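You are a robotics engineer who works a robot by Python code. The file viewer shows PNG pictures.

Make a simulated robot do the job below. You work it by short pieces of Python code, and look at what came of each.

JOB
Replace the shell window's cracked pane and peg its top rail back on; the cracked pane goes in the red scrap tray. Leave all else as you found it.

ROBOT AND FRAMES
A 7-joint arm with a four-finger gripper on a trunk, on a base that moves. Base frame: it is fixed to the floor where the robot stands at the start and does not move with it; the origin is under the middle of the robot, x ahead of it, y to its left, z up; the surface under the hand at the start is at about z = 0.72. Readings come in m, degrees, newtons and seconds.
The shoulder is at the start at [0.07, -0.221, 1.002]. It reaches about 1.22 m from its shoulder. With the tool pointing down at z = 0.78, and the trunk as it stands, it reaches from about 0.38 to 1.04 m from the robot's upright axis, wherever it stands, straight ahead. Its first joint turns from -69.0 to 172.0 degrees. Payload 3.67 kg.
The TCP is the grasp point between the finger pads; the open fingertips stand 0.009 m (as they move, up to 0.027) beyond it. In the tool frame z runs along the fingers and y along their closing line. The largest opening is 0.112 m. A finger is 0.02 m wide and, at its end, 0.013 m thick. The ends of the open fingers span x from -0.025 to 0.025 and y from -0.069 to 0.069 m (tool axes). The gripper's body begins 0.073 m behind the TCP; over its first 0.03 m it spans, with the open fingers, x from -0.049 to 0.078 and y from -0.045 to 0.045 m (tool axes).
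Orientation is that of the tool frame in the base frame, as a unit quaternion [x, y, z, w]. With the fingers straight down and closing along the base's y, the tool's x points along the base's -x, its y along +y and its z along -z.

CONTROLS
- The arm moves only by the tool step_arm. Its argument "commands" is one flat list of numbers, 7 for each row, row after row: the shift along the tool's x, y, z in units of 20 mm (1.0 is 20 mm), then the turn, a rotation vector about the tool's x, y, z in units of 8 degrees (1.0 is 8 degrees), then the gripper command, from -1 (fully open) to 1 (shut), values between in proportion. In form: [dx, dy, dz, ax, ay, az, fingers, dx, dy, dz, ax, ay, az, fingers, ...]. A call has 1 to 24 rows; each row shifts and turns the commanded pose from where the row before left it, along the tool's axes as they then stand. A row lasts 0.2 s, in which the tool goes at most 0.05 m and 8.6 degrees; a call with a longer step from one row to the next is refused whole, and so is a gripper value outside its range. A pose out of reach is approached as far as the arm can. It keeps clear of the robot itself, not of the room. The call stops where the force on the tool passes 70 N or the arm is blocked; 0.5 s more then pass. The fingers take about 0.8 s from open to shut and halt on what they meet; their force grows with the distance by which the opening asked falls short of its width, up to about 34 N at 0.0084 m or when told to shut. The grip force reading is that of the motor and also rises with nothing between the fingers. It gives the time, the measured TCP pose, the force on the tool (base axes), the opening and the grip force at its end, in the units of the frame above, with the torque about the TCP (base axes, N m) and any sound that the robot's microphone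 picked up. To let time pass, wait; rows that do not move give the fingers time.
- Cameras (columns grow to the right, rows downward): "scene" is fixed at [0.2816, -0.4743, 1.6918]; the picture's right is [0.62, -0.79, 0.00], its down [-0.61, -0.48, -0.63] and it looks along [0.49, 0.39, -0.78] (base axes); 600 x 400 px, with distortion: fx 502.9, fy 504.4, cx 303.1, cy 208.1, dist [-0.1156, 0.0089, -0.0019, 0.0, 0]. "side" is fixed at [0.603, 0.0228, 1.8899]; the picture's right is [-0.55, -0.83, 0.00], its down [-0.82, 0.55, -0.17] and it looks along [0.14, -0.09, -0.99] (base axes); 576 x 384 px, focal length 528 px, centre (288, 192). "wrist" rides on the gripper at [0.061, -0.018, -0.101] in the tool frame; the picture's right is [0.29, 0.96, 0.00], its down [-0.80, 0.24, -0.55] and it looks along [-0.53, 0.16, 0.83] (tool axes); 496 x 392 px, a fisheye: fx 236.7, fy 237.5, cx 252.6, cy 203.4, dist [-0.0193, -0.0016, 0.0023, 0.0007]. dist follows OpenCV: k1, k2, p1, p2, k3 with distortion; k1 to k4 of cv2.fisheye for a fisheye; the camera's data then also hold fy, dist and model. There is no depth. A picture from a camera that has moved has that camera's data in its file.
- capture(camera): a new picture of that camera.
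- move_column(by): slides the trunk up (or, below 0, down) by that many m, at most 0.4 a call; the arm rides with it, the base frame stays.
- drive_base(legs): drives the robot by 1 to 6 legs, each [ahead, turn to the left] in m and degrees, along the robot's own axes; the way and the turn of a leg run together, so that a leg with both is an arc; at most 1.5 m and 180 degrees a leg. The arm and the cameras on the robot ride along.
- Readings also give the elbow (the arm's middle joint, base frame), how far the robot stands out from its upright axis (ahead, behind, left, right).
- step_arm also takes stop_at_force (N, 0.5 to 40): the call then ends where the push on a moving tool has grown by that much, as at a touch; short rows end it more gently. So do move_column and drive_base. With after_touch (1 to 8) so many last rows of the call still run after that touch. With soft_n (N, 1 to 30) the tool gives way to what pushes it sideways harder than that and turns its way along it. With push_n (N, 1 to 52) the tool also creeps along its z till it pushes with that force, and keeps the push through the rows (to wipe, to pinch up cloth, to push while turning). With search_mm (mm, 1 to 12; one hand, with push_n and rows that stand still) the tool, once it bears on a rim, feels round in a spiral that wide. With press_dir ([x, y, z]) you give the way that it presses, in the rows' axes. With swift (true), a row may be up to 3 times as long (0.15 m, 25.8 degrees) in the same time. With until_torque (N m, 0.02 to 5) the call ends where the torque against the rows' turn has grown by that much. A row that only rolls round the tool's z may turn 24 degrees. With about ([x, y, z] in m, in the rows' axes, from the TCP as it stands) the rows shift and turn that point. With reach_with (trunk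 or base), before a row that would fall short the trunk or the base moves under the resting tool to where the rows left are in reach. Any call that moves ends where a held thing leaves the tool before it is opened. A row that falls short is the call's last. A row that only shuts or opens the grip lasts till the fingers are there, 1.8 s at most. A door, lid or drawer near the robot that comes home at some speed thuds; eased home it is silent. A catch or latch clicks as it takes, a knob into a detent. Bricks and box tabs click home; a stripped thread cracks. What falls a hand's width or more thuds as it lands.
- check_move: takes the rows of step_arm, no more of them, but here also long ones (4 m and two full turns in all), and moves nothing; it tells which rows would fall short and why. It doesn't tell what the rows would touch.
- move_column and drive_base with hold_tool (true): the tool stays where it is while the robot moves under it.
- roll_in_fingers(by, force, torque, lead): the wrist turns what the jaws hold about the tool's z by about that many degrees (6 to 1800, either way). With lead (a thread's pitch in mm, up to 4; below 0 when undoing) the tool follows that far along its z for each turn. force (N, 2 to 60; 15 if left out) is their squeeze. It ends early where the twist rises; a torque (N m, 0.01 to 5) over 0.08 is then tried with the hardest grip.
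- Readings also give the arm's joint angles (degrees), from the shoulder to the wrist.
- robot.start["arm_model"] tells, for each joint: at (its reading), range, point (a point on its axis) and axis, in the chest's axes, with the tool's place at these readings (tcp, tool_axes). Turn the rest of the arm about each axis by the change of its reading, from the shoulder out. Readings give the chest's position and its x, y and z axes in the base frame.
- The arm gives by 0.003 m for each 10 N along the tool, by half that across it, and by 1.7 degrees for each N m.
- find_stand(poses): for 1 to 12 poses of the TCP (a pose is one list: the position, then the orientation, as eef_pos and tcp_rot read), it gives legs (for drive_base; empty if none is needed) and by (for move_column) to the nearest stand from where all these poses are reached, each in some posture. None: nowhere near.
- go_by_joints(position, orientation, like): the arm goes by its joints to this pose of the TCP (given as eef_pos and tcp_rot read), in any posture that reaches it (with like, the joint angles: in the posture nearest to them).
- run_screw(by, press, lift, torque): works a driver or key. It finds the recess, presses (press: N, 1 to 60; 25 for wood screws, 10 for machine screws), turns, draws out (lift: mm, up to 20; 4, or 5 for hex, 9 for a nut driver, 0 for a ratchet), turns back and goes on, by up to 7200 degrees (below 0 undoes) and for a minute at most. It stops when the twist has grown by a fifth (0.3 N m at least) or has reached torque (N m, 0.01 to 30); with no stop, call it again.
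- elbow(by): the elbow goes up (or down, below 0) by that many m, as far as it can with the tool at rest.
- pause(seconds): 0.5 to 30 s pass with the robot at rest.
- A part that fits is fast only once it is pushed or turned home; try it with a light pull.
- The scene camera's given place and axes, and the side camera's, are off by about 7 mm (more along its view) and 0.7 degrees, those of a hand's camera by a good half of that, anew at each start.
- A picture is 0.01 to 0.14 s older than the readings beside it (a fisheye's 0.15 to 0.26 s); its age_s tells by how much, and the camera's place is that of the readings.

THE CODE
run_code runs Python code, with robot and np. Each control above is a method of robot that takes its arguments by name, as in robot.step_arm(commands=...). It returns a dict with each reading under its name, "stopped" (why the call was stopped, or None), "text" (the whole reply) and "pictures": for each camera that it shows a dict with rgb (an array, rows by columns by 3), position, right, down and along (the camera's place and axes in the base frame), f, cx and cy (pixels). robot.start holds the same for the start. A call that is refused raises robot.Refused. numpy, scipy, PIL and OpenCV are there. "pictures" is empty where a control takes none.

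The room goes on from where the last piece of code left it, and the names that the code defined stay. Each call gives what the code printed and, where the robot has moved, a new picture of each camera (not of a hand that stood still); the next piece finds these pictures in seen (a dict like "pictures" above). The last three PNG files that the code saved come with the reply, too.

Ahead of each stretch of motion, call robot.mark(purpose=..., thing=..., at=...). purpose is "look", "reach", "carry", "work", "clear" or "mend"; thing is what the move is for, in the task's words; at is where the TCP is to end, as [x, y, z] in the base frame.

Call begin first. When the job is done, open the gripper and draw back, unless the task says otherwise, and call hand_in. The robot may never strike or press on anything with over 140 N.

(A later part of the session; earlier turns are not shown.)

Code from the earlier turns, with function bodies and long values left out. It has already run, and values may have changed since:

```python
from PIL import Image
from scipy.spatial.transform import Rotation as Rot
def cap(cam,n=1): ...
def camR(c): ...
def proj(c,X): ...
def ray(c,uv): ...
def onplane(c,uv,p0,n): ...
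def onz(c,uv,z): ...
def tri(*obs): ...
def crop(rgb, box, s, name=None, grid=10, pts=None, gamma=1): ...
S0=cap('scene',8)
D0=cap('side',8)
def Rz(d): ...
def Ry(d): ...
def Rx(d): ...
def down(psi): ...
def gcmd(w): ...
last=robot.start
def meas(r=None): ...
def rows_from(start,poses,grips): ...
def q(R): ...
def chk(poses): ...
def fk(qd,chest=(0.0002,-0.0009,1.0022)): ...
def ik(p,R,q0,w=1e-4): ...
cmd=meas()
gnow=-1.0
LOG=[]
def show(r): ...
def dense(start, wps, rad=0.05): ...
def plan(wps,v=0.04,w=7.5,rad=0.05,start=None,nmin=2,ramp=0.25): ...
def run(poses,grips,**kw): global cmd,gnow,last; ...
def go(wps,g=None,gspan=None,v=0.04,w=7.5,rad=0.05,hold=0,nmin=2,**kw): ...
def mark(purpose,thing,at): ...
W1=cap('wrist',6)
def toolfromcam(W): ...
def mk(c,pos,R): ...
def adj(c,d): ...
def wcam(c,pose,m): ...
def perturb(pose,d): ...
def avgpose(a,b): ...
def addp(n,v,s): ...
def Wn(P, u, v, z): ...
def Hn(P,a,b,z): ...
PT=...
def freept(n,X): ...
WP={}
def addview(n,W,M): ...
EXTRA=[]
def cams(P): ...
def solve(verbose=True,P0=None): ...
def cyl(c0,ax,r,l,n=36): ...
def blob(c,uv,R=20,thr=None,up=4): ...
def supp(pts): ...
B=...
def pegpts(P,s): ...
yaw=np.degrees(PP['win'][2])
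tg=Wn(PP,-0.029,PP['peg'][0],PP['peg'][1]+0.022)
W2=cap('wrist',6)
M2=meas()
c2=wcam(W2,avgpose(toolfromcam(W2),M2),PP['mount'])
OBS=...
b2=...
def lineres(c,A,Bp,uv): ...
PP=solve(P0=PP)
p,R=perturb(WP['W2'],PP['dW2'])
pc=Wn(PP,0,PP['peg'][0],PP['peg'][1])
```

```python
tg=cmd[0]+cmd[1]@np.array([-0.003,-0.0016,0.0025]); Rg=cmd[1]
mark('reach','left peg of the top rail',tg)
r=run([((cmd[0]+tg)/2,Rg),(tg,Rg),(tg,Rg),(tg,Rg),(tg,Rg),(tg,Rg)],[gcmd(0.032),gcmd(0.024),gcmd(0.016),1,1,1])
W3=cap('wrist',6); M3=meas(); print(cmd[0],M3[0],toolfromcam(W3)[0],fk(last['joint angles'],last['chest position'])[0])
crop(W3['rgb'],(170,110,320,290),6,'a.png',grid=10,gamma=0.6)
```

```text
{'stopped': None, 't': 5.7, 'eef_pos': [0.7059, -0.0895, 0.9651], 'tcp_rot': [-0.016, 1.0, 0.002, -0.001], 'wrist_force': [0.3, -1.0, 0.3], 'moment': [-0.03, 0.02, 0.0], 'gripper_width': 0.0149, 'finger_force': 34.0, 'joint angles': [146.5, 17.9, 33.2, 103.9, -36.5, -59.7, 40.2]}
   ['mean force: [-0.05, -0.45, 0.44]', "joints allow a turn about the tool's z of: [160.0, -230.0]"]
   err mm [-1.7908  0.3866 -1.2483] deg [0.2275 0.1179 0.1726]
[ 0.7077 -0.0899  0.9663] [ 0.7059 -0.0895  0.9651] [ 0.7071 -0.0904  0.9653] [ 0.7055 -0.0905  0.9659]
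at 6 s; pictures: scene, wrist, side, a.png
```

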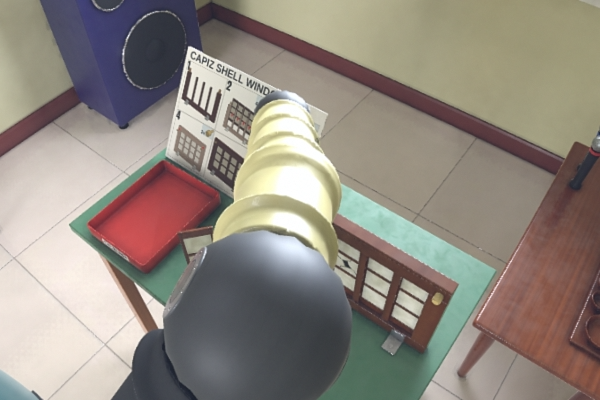

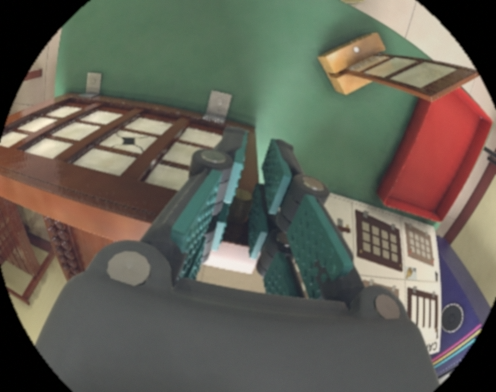

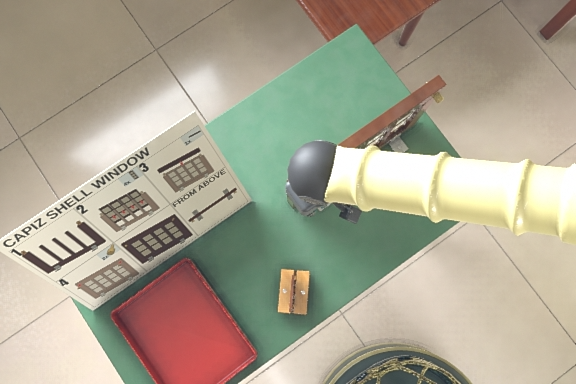

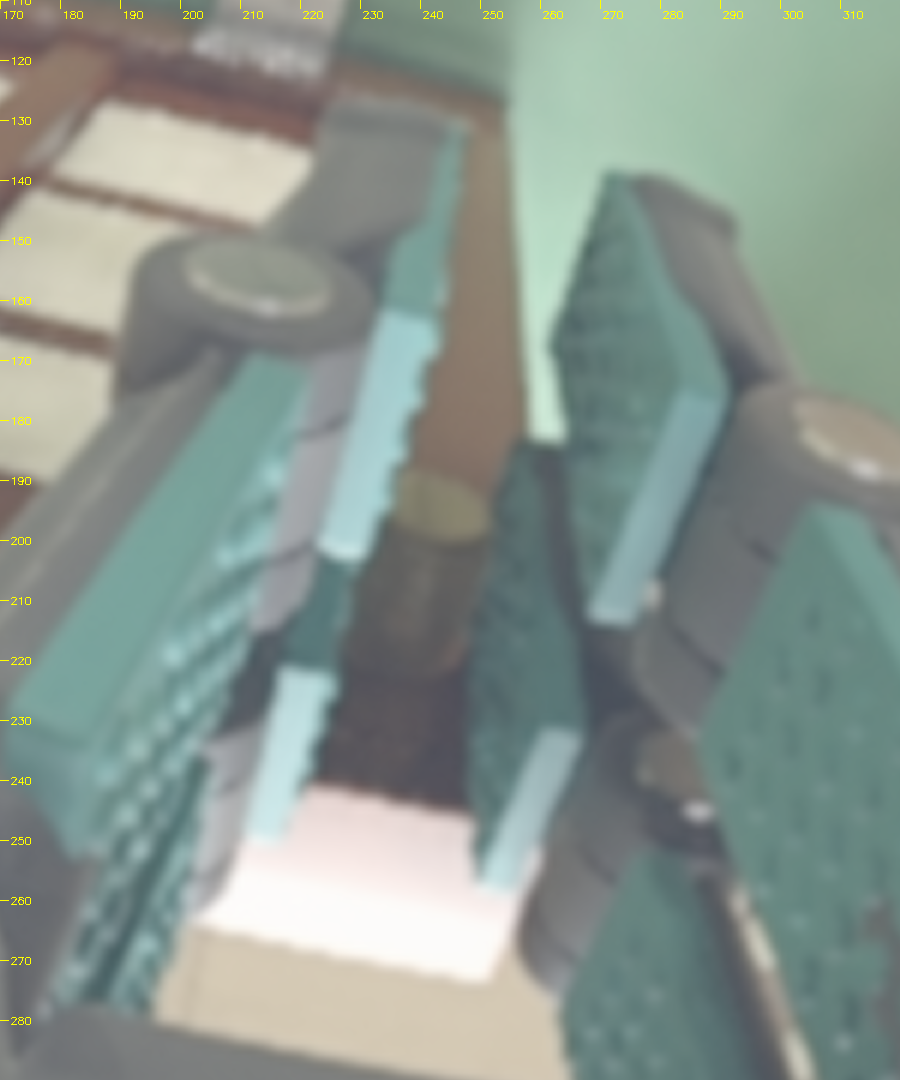

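```python
PEGL=(cmd[0].copy(),cmd[1].copy()); 
U=np.array([np.cos(PP['win'][2]),np.sin(PP['win'][2]),0]); V=np.array([-U[1],U[0],0]); Z=np.array([0,0,1.])
tg=PEGL[0]-U*0.036
mark('work','left peg of the top rail',tg)
r=go([(tg,PEGL[1])],v=0.005,stop_at_force=30)
W4=cap('wrist',8); M4=meas(); print(cmd[0],M4[0],toolfromcam(W4)[0])
crop(W4['rgb'],(190,150,300,290),8,'a.png',grid=10,gamma=0.55)
```

```text
{'stopped': None, 't': 8.0, 'eef_pos': [0.6705, -0.0911, 0.9674], 'tcp_rot': [-0.016, 1.0, 0.002, -0.001], 'wrist_force': [0.0, 0.4, 0.5], 'moment': [0.03, -0.01, -0.02], 'gripper_width': 0.0149, 'finger_force': 34.2, 'joint angles': [149.4, 18.8, 33.0, 108.9, -36.6, -58.1, 42.2]}
   ["joints allow a turn about the tool's z of: [160.0, -240.0]"]
   err mm [-1.206  -0.1672  1.0517] deg [0.2275 0.1179 0.1726]
[ 0.6717 -0.0909  0.9663] [ 0.6705 -0.0911  0.9674] [ 0.6719 -0.0914  0.9665]
at 8 s; pictures: scene, wrist, side, a.png
```

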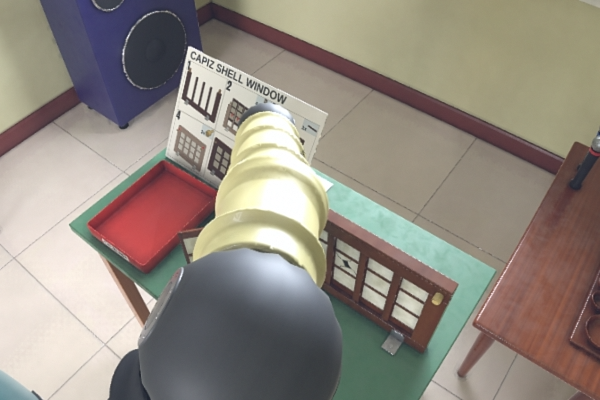

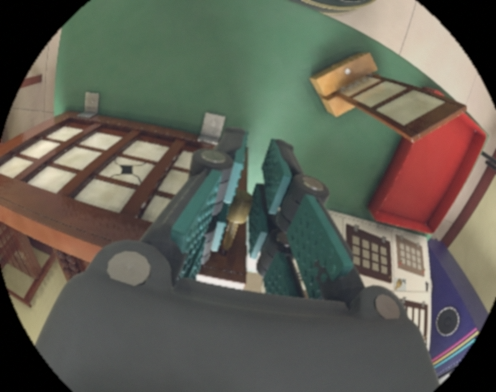

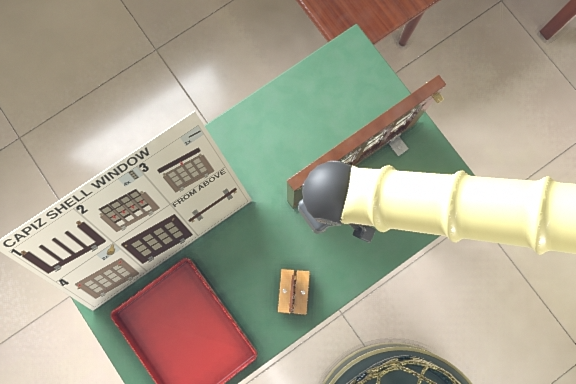

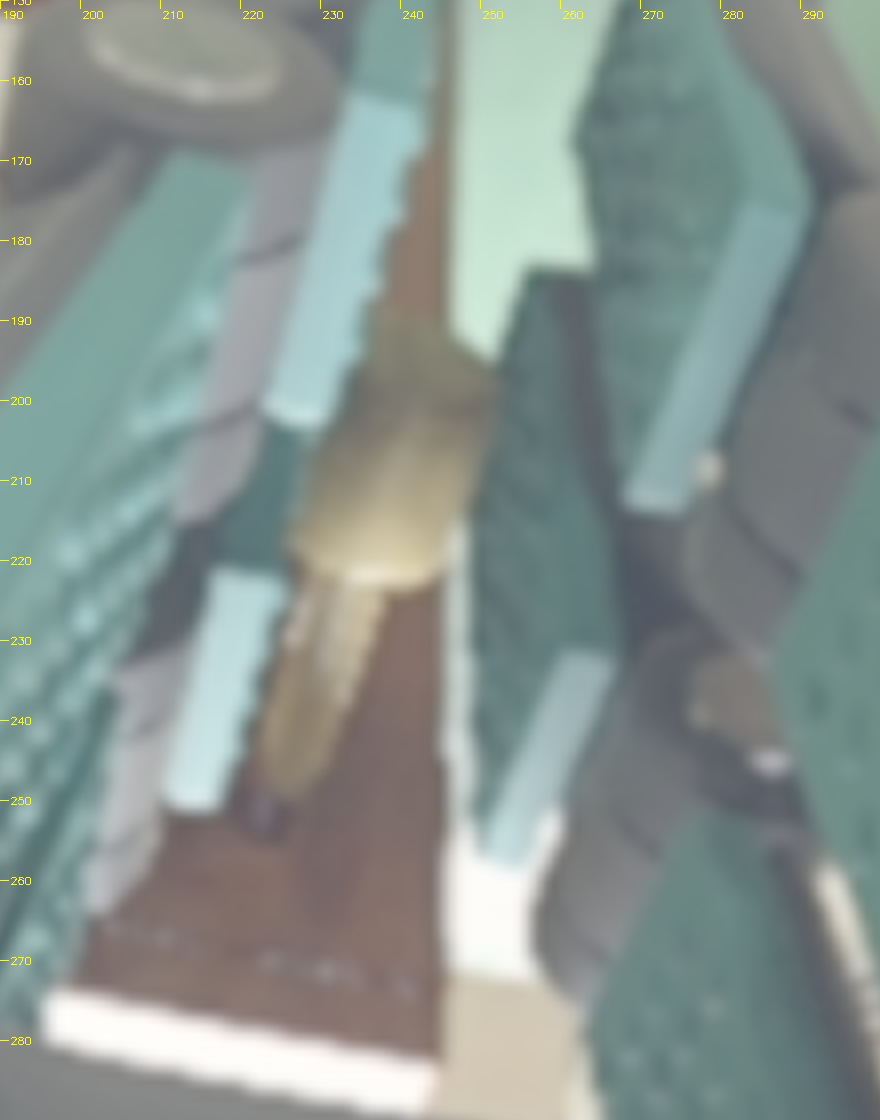

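```python
ct=wcam(W1,(np.zeros(3),np.eye(3)),PP['mount'])
print('tip in tool',onz(ct,(225.5,248),0.021),'head end',onz(ct,(241.5,195.5),0.021))
Rp=PEGL[1]
mark('carry','left peg of the top rail',[0.615,-0.10,0.749])
r=go([(cmd[0]-U*0.045-Z*0.01,Rp),([0.615,-0.10,0.85],Rp),([0.615,-0.10,0.760],Rp)],v=0.035)
f0=np.array(r['wrist_force'])
r=go([([0.615,-0.10,0.742],Rp)],v=0.0015,stop_at_force=2.5)
W5=cap('wrist',6); M5=meas(); print(cmd[0],M5[0],toolfromcam(W5)[0],fk(last['joint angles'],last['chest position'])[0])
crop(W5['rgb'],(190,150,300,290),8,'a.png',grid=10,gamma=0.55)
```

```text
tip in tool [-0.0591  0.0004  0.021 ] head end [-0.0134  0.0001  0.021 ]
{'stopped': None, 't': 10.0, 'eef_pos': [0.6138, -0.0988, 0.76], 'tcp_rot': [-0.014, 1.0, 0.003, -0.001], 'wrist_force': [-0.4, -0.8, 0.3], 'moment': [0.02, -0.01, -0.01], 'gripper_width': 0.0149, 'finger_force': 33.7, 'joint angles': [139.4, 12.1, 24.0, 120.9, -48.0, -33.0, 52.8]}
   ["joints allow a turn about the tool's z of: [160.0, -240.0]"]
   err mm [-1.2  1.2  0. ] deg [ 0.342   0.1195 -0.0565]
{'stopped': "stopped in row 13: the force on the tool changed by as much as was asked; the commanded pose now lies on the row's line, as far along as the tool got", 't': 13.0, 'eef_pos': [0.6131, -0.0978, 0.7464], 'tcp_rot': [-0.016, 1.0, 0.002, 0.0], 'wrist_force': [0.1, 0.0, 1.2], 'moment': [-0.02, 0.0, -0.04], 'gripper_width': 0.0149, 'finger_force': 33.8, 'joint angles': [138.4, 11.5, 23.5, 120.9, -48.9, -31.8, 53.6]}
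   ["joints allow a turn about the tool's z of: [160.0, -240.0]", "stopped in row 13: the force on the tool changed by as much as was asked; the commanded pose now lies on the row's line, as far along as the tool got"]
   err mm [-1.9  2.2  4.4] deg [0.2291 0.0033 0.1726]
[ 0.6131 -0.0978  0.7464] [ 0.6131 -0.0978  0.7464] [ 0.6152 -0.0994  0.7459] [ 0.6136 -0.0996  0.7474]
at 13 s; pictures: scene, wrist, side, a.png
```

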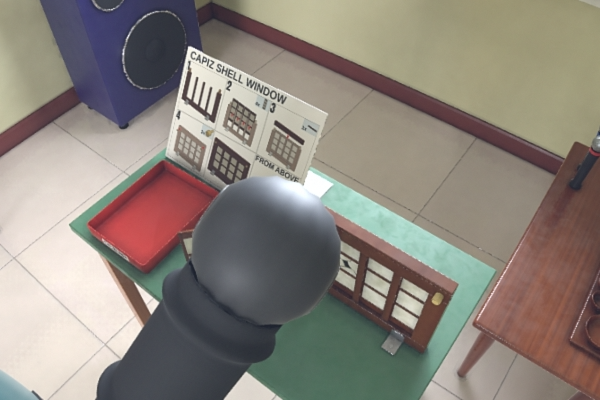

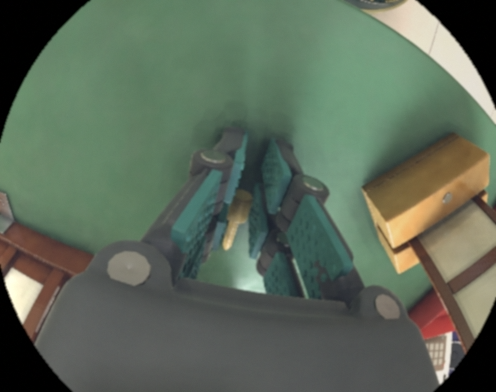

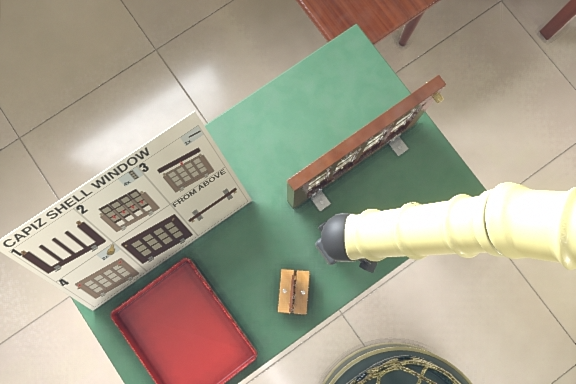

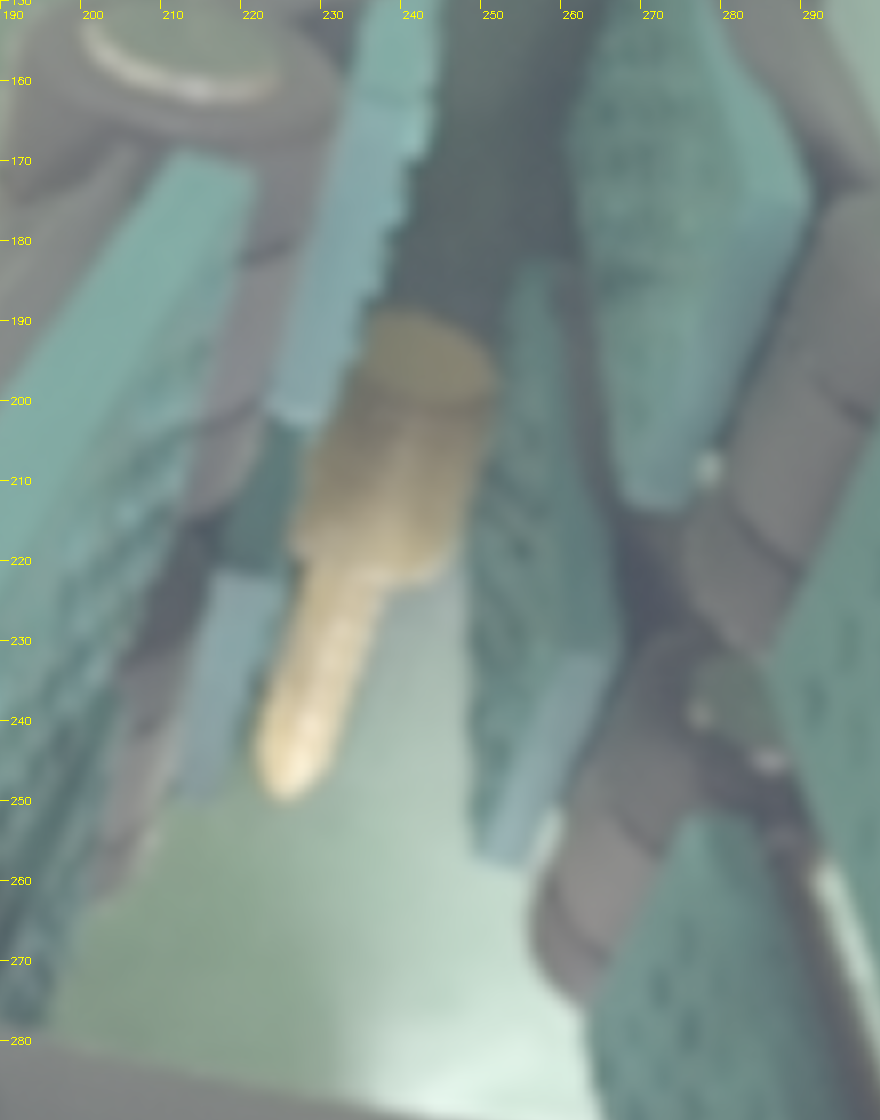

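```python
BIAS=np.array([0.0012,-0.0003,0.0003])
def est(r=None):
    r=r or last
    W=robot.capture(camera='wrist')['pictures']['wrist']
    return (meas(r)[0]+toolfromcam(W)[0]+fk(r['joint angles'],r['chest position'])[0])/3+BIAS
import re
def run(poses,grips,**kw):
    global cmd,gnow,last
    for i in range(0,len(poses),24):
        ps=poses[i:i+24]; gs=grips[i:i+24]
        r=robot.step_arm(commands=rows_from(cmd,ps,gs),**kw); last=r; LOG.append(r); gnow=gs[-1]
        if r['stopped']:
            m=re.search(r'row (\d+)',r['stopped']); k=int(m.group(1))-1 if m else len(ps)-1; k=min(k,len(ps)-1); gnow=gs[k]
            if "row's line" in r['stopped']:
                a=(ps[k-1] if k else cmd)[0]; b=ps[k][0]; d=b-a
                if np.linalg.norm(d)<1e-7: d=ps[-1][0]-cmd[0]
                d=d/np.linalg.norm(d); e=est(r); cmd=(a+d*((e-a)@d),ps[k][1])
            else: cmd=(est(r),meas(r)[1])
            break
        cmd=ps[-1]
    show(r); p,R=meas(r); print('   cmd',cmd[0],'est-cmd mm',(est(r)-cmd[0])*1000,'deg',np.degrees(Rot.from_matrix(R@cmd[1].T).as_rotvec()))
    return r
cmd=(np.array([0.615,-0.10,est()[2]]),Rp); RESTL=(cmd[0].copy(),Rp); print(cmd[0])
mark('clear','left peg of the top rail',cmd[0])
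r=run([cmd]*5,[gcmd(0.010),gcmd(0.014),gcmd(0.018),gcmd(0.022),gcmd(0.028)])
W6=cap('wrist',3); 
crop(W6['rgb'],(190,150,300,290),6,'a.png',grid=10,gamma=0.55)
```

```text
[ 0.615  -0.1     0.7469]
{'stopped': None, 't': 14.8, 'eef_pos': [0.6141, -0.0987, 0.7476], 'tcp_rot': [-0.016, 1.0, 0.002, 0.0], 'wrist_force': [0.2, -0.5, 1.2], 'moment': [-0.05, -0.01, 0.0], 'gripper_width': 0.0281, 'finger_force': 0.0, 'joint angles': [138.4, 11.6, 23.5, 120.9, -48.8, -31.9, 53.5]}
   ['mean force: [0.22, 0.26, 1.0]', "joints allow a turn about the tool's z of: [160.0, -240.0]"]
   cmd [ 0.615  -0.1     0.7469] est-cmd mm [0.3088 0.0024 0.9857] deg [0.2291 0.0033 0.1726]
at 15 s; pictures: scene, wrist, side, a.png
```

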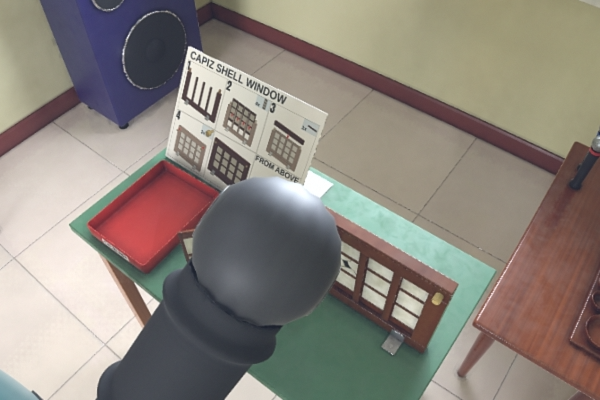

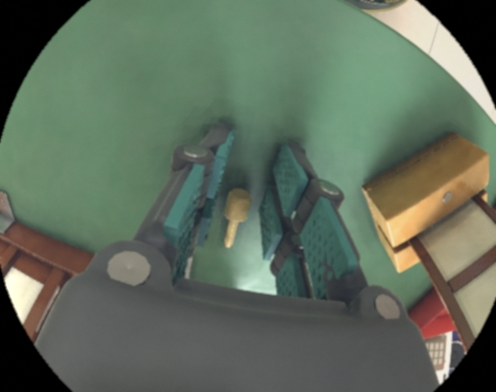

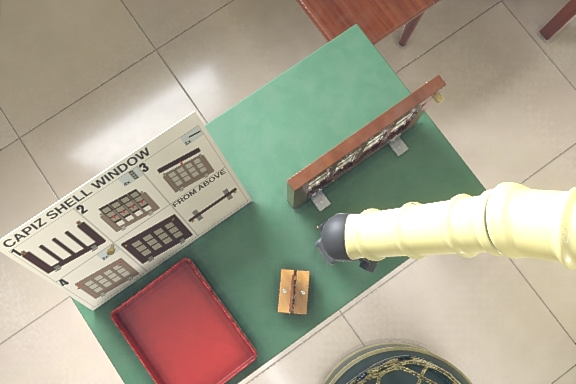

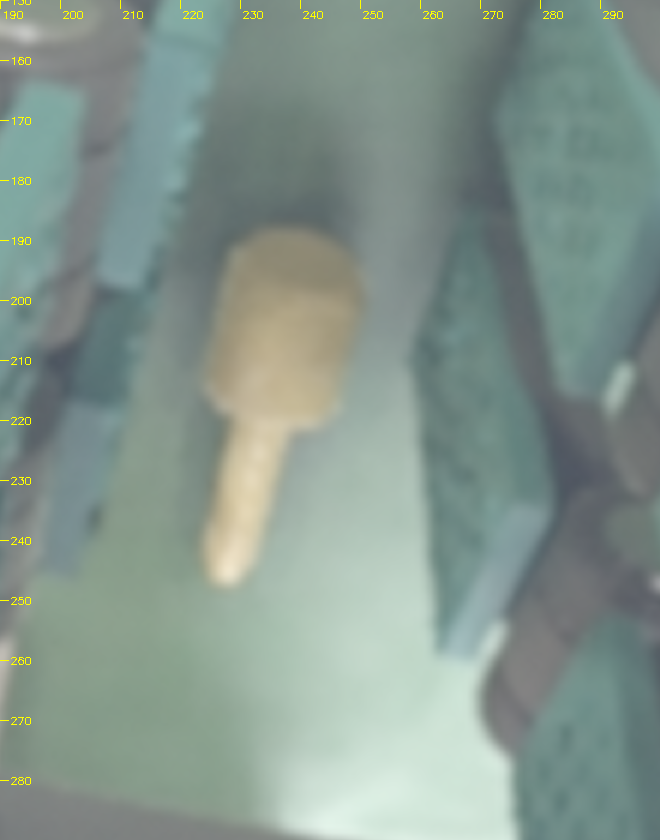

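```python
tg=PEGL[0]-V*2*PP['peg'][0]-U*0.004+Z*0.001; print(tg)
mark('reach','right peg of the top rail',tg)
r=go([(cmd[0]+Z*0.08,Rp),(tg-U*0.05,Rp),(tg,Rp)],g=gcmd(0.04),gspan=(0.5,1.5),rad=[0.05,0.04])
W7=cap('wrist',6); M7=meas(); c7=cmd
cc=wcam(W7,avgpose(toolfromcam(W7),M7),PP['mount'])
crop(W7['rgb'],(170,80,345,290),5.5,'a.png',grid=10,gamma=0.6,pts=np.vstack([proj(cc,pegpts(PP,-1))[::3],proj(cc,[PT[k](PP) for k in PT])]))
crop(W7['rgb'],(205,170,275,240),12,'b.png',grid=10,gamma=0.55)
crop(W7['rgb'],(270,40,496,300),5,'c.png',grid=10,gamma=0.8,pts=proj(cc,[PT[k](PP) for k in PT]))
```

```text
[ 0.7127 -0.3984  0.9673]
{'stopped': None, 't': 18.3, 'eef_pos': [0.712, -0.3982, 0.966], 'tcp_rot': [-0.014, 1.0, 0.003, -0.001], 'wrist_force': [0.4, 0.6, -0.7], 'moment': [0.01, -0.02, 0.02], 'gripper_width': 0.0402, 'finger_force': 0.1, 'joint angles': [154.1, 38.3, 15.6, 101.4, -45.4, -66.1, 19.3]}
   ["joints allow a turn about the tool's z of: [210.0, -200.0]"]
   cmd [ 0.7127 -0.3984  0.9673] est-cmd mm [ 0.1605 -0.6719 -0.9478] deg [ 0.342   0.1195 -0.0565]
at 18 s; pictures: scene, wrist, side, a.png, b.png, c.png
```

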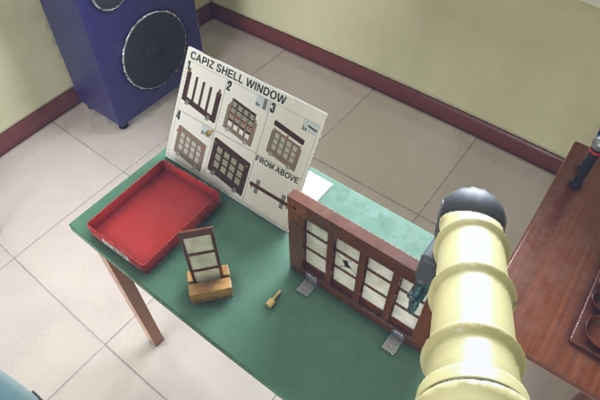

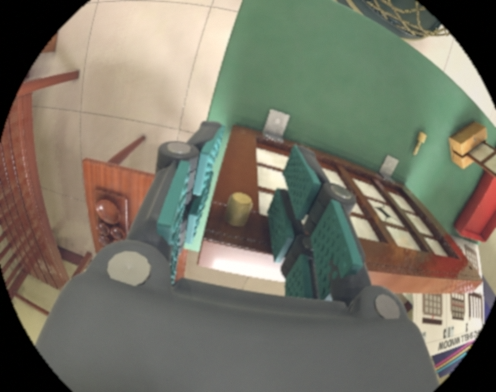

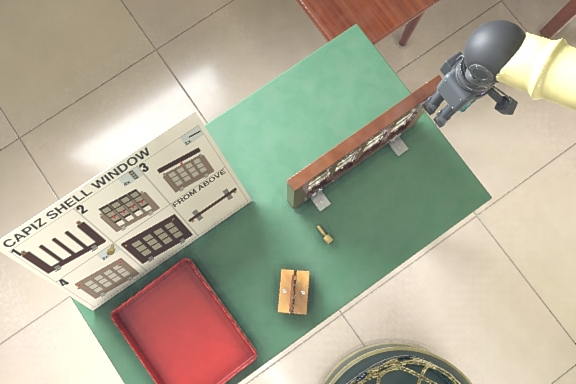

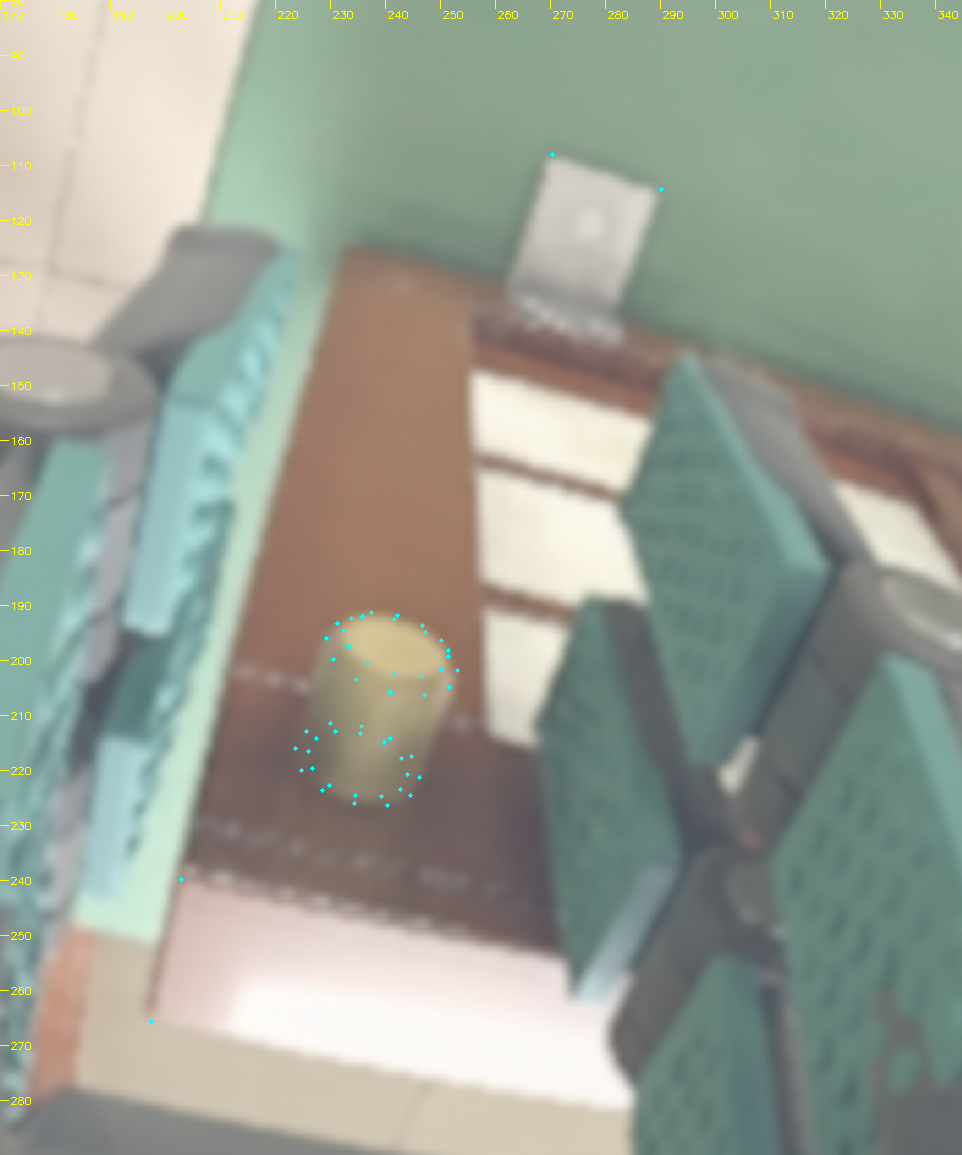

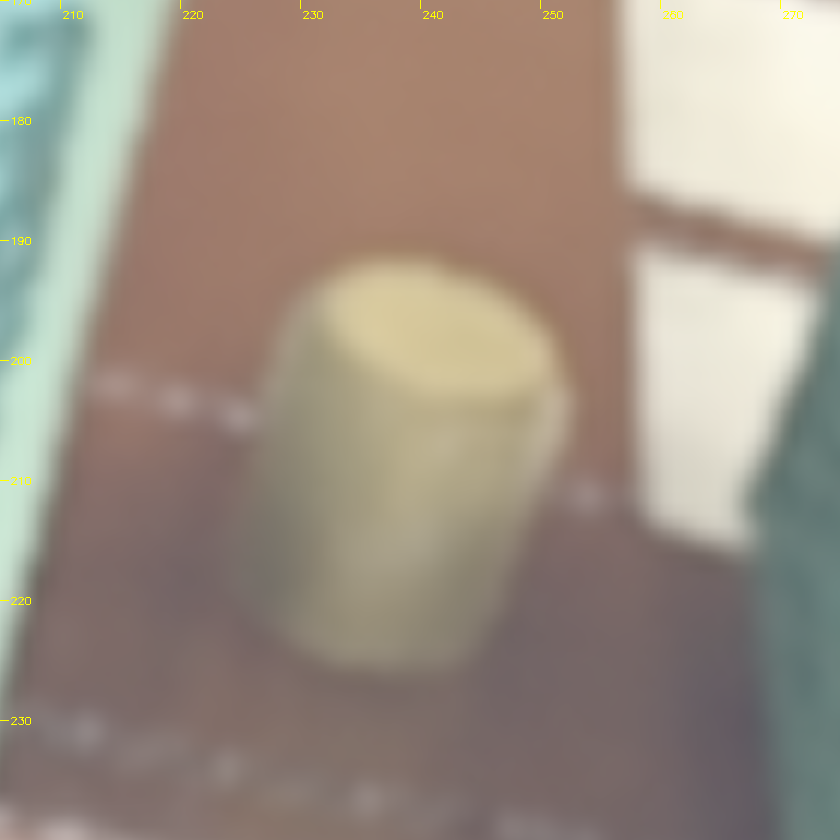

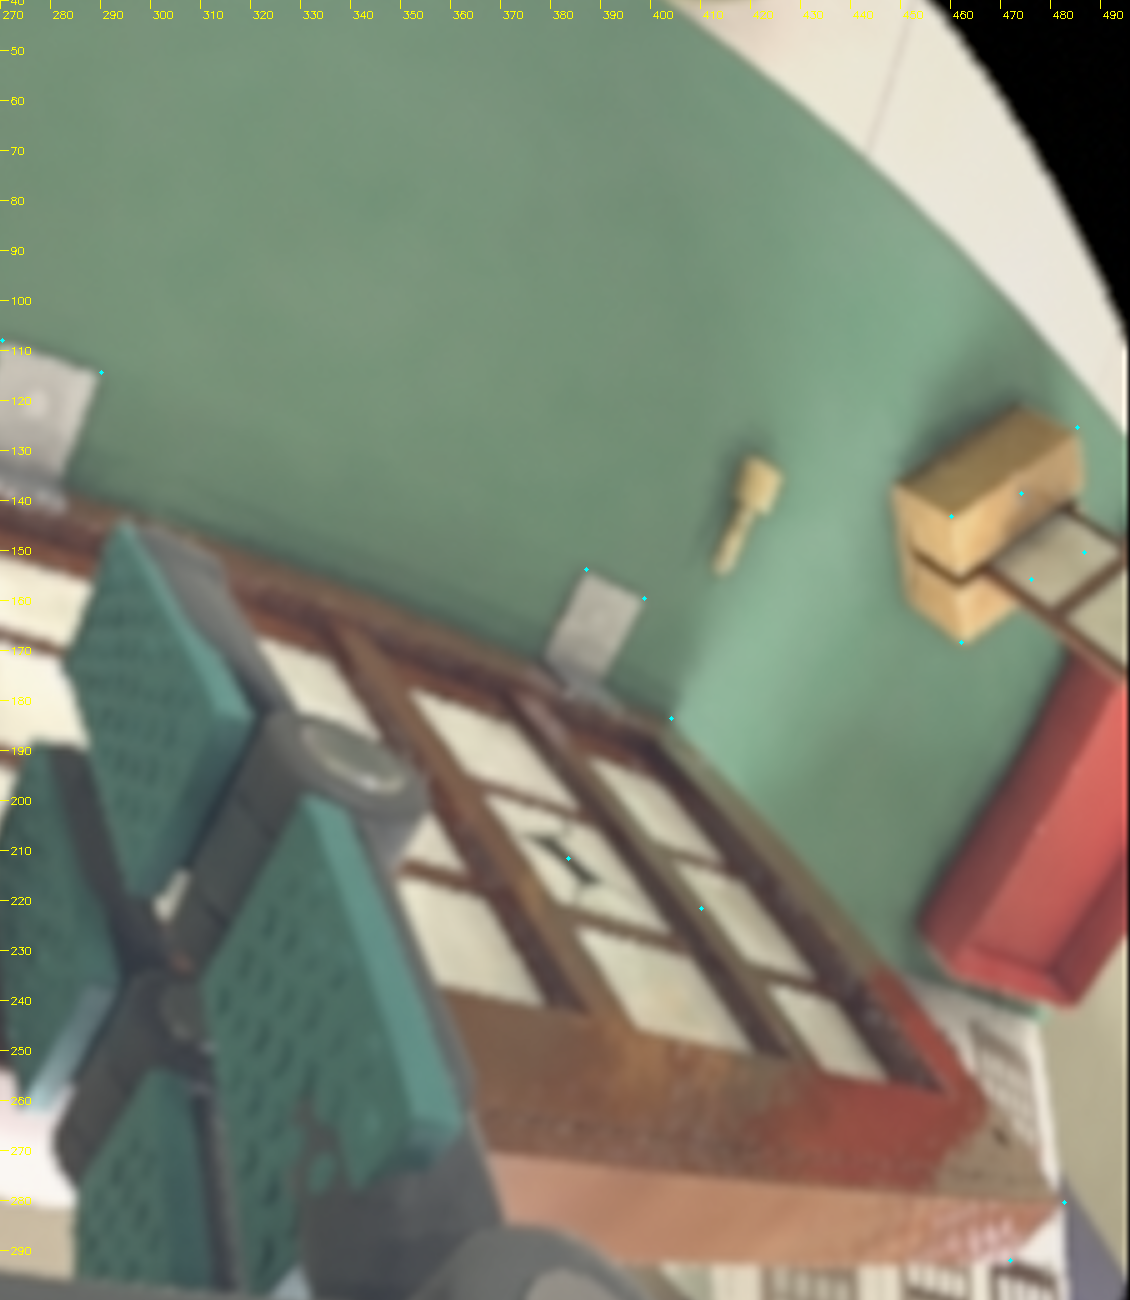

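```python
addview('W7',W7,M7)
OBS+=[('W7','fR1',(290,114.3),.6),('W7','fR2',(269.8,107.8),.6),('W7','rFR',(203.5,239),.7),('W7','rBR',(197.3,264.8),.8),('W7','fL1',(399,159.6),.7),('W7','fL2',(387.2,153.6),.7),
 ('W7','crack',(382.8,211.3),.8),('W7','rFL',(482.3,280.3),1),('W7','hBR',(462.5,168.8),.8),('W7','hFR',(460,143.5),1)]
b7=np.array([(400,257),(345,268),(295,305),(262,400),(230,560),(240,600),(290,650),(370,672),(450,672),(482,645),(535,510),(573,400),(555,335),(480,278)])/12+[205,170]
EXTRA.append(lambda P,C:(supp(proj(C['W7'],pegpts(P,-1)))-supp(b7))/1.0)
PP=solve(False,P0=PP); C=cams(PP)
for k in ('win','zt','H','L','th','peg','mount','pad','crack'): print(k,PP[k])
for n,s in (('W2',1),('W7',-1)):
    p,R=perturb(WP[n],PP['d'+n]); pc=Wn(PP,0,s*PP['peg'][0],PP['peg'][1]); d=R.T@(pc-p); print(n,'tool',p,'peg base in tool',d,pc)
sh=d-np.array([-0.028,-0.0002,0.0225]); print(sh); assert np.abs(sh).max()<0.006
tg=cmd[0]+cmd[1]@sh
mark('reach','right peg of the top rail',tg)
r=run([((cmd[0]+tg)/2,Rp),(tg,Rp),(tg,Rp),(tg,Rp),(tg,Rp),(tg,Rp)],[gcmd(0.032),gcmd(0.024),gcmd(0.016),1,1,1])
W8=cap('wrist',6); M8=meas()
crop(W8['rgb'],(190,150,300,290),6,'a.png',grid=10,gamma=0.55)
```

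```text
win [ 0.7387 -0.2429  0.0293]
zt [0.7182]
H [0.2527]
L [0.3427]
th [0.0227]
peg [0.1543 0.2271 0.0074 0.0171]
mount [-0.0011  0.003  -0.0001 -0.0024  0.0054  0.0021]
pad [ 0.0242  0.0054  0.0265 -0.0192]
crack [ 0.7481 -0.2072  0.8497]
W2 tool [ 0.7032 -0.0879  0.9687] peg base in tool [-0.0309 -0.0019  0.0235] [ 0.7342 -0.0887  0.9453]
W7 tool [ 0.7119 -0.3987  0.9661] peg base in tool [-0.0314  0.0006  0.0208] [ 0.7432 -0.3971  0.9453]
[-0.0034  0.0008 -0.0017]
{'stopped': None, 't': 19.9, 'eef_pos': [0.7135, -0.396, 0.9679], 'tcp_rot': [-0.016, 1.0, 0.004, 0.001], 'wrist_force': [0.5, 0.5, 1.3], 'moment': [-0.01, -0.04, 0.0], 'gripper_width': 0.015, 'finger_force': 34.2, 'joint angles': [153.9, 38.1, 15.8, 101.0, -45.2, -66.2, 19.1]}
   ['mean force: [0.49, -0.12, 0.79]', "joints allow a turn about the tool's z of: [210.0, -200.0]"]
   cmd [ 0.716  -0.3975  0.969 ] est-cmd mm [-0.8225  0.0728 -0.3768] deg [ 0.4599 -0.1079  0.1726]
at 20 s; pictures: scene, wrist, side, a.png
```

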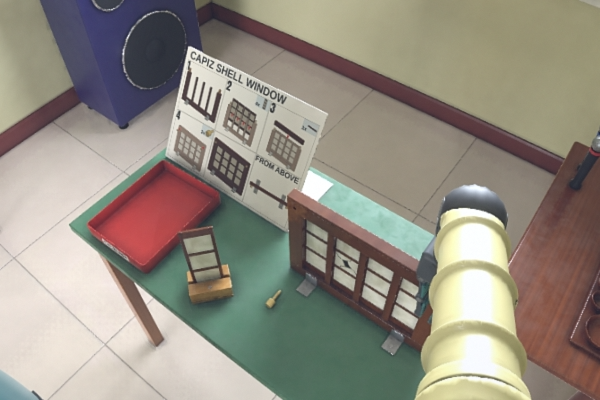

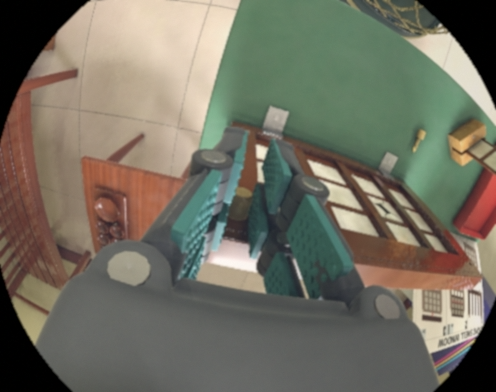

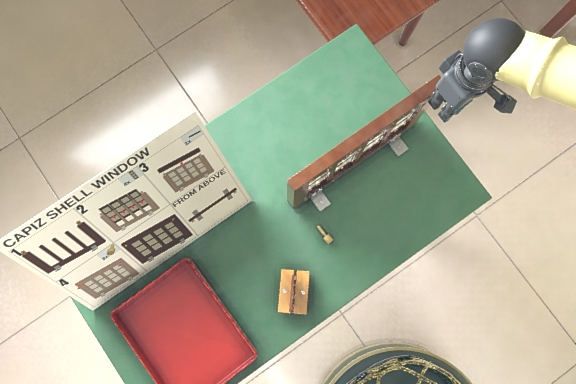

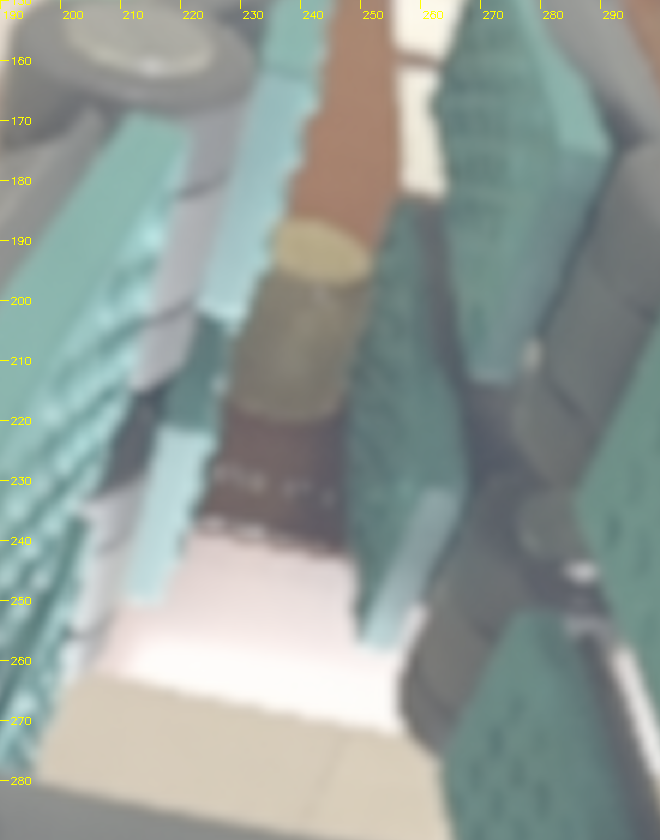

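```python
PEGR=(cmd[0].copy(),cmd[1].copy())
tg=PEGR[0]-U*0.036
mark('work','right peg of the top rail',tg)
r=go([(tg,Rp)],v=0.005,stop_at_force=30)
W9=cap('wrist',8); M9=meas()
crop(W9['rgb'],(190,150,300,290),8,'a.png',grid=10,gamma=0.55)
```

```text
{'stopped': None, 't': 22.4, 'eef_pos': [0.6787, -0.3988, 0.9676], 'tcp_rot': [-0.016, 1.0, 0.004, 0.0], 'wrist_force': [-0.6, -0.2, 0.2], 'moment': [0.0, 0.02, -0.01], 'gripper_width': 0.015, 'finger_force': 34.4, 'joint angles': [157.9, 39.6, 13.7, 105.9, -46.4, -65.5, 20.7]}
   ["joints allow a turn about the tool's z of: [210.0, -210.0]"]
   cmd [ 0.68   -0.3985  0.969 ] est-cmd mm [ 0.918  -0.4172 -0.7609] deg [0.4583 0.0066 0.1726]
at 22 s; pictures: scene, wrist, side, a.png
```

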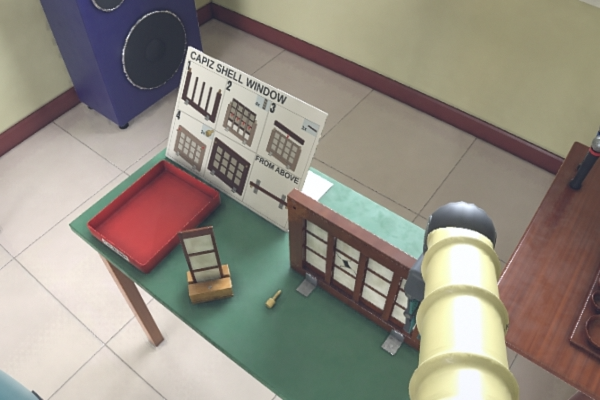

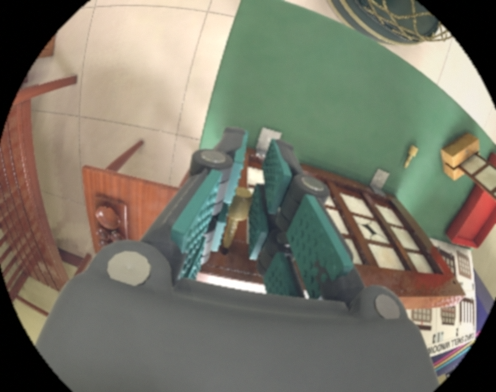

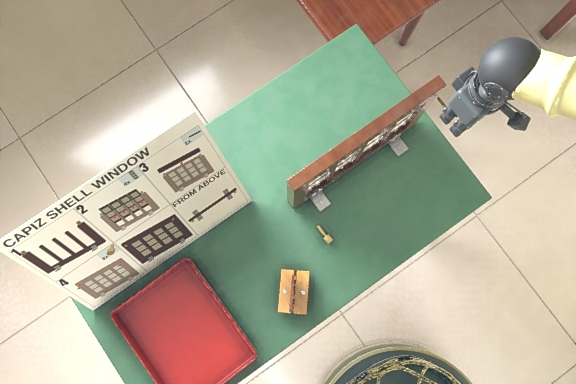

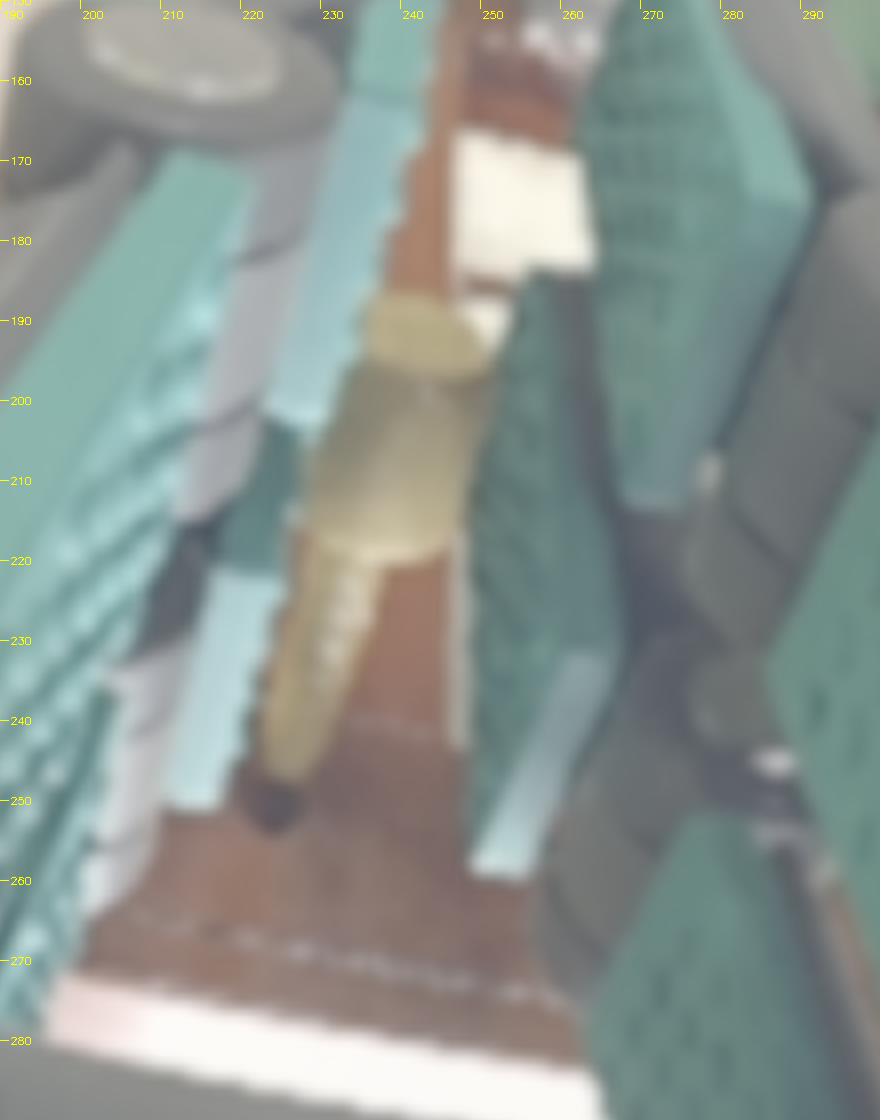

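```python
mark('carry','right peg of the top rail',[0.62,-0.35,0.749])
r=go([(cmd[0]-U*0.045-Z*0.01,Rp),([0.62,-0.35,0.85],Rp),([0.62,-0.35,0.755],Rp)],v=0.035)
r=go([([0.62,-0.35,0.743],Rp)],v=0.0015,stop_at_force=2.0)
W10=cap('wrist',4); RESTR=(cmd[0].copy(),Rp)
if r['stopped']:
    mark('clear','right peg of the top rail',cmd[0])
    r=run([cmd]*5,[gcmd(0.010),gcmd(0.014),gcmd(0.018),gcmd(0.022),gcmd(0.028)])
W11=cap('wrist',3)
Image.fromarray(np.hstack([crop(W['rgb'],(200,165,280,270),7,gamma=0.55) for W in (W10,W11)])).save('a.png')
```

```text
{'stopped': None, 't': 24.9, 'eef_pos': [0.6195, -0.3485, 0.7558], 'tcp_rot': [-0.016, 1.0, 0.004, 0.0], 'wrist_force': [0.4, 0.1, 0.7], 'moment': [0.02, 0.01, 0.0], 'gripper_width': 0.015, 'finger_force': 34.1, 'joint angles': [145.2, 36.4, 8.6, 120.0, -59.6, -40.7, 35.6]}
   ["joints allow a turn about the tool's z of: [230.0, -220.0]"]
   cmd [ 0.62  -0.35   0.755] est-cmd mm [1.1481 0.5179 0.4712] deg [0.4583 0.0066 0.1726]
{'stopped': "stopped in row 8: the force on the tool changed by as much as was asked; the commanded pose now lies on the row's line, as far along as the tool got", 't': 26.9, 'eef_pos': [0.6183, -0.3486, 0.7477], 'tcp_rot': [-0.016, 1.0, 0.004, 0.0], 'wrist_force': [-0.6, -0.9, -0.1], 'moment': [-0.01, 0.0, 0.04], 'gripper_width': 0.015, 'finger_force': 33.6, 'joint angles': [144.5, 36.3, 8.5, 120.0, -60.3, -40.0, 36.1]}
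   ["joints allow a turn about the tool's z of: [230.0, -220.0]", "stopped in row 8: the force on the tool changed by as much as was asked; the commanded pose now lies on the row's line, as far along as the tool got"]
   cmd [ 0.62   -0.35    0.7486] est-cmd mm [0.1649 0.3906 0.    ] deg [0.4583 0.0066 0.1726]
{'stopped': None, 't': 28.5, 'eef_pos': [0.6185, -0.3489, 0.7479], 'tcp_rot': [-0.016, 1.0, 0.005, 0.0], 'wrist_force': [0.3, 0.1, 0.1], 'moment': [0.03, 0.01, -0.01], 'gripper_width': 0.0277, 'finger_force': 0.1, 'joint angles': [144.5, 36.4, 8.5, 120.1, -60.2, -39.9, 36.1]}
   ['mean force: [-0.05, 0.08, 0.3]', "joints allow a turn about the tool's z of: [230.0, -220.0]"]
   cmd [ 0.62   -0.35    0.7486] est-cmd mm [-0.505   0.4772 -0.3662] deg [0.5728 0.0083 0.1726]
at 29 s; pictures: scene, wrist, side, a.png
```

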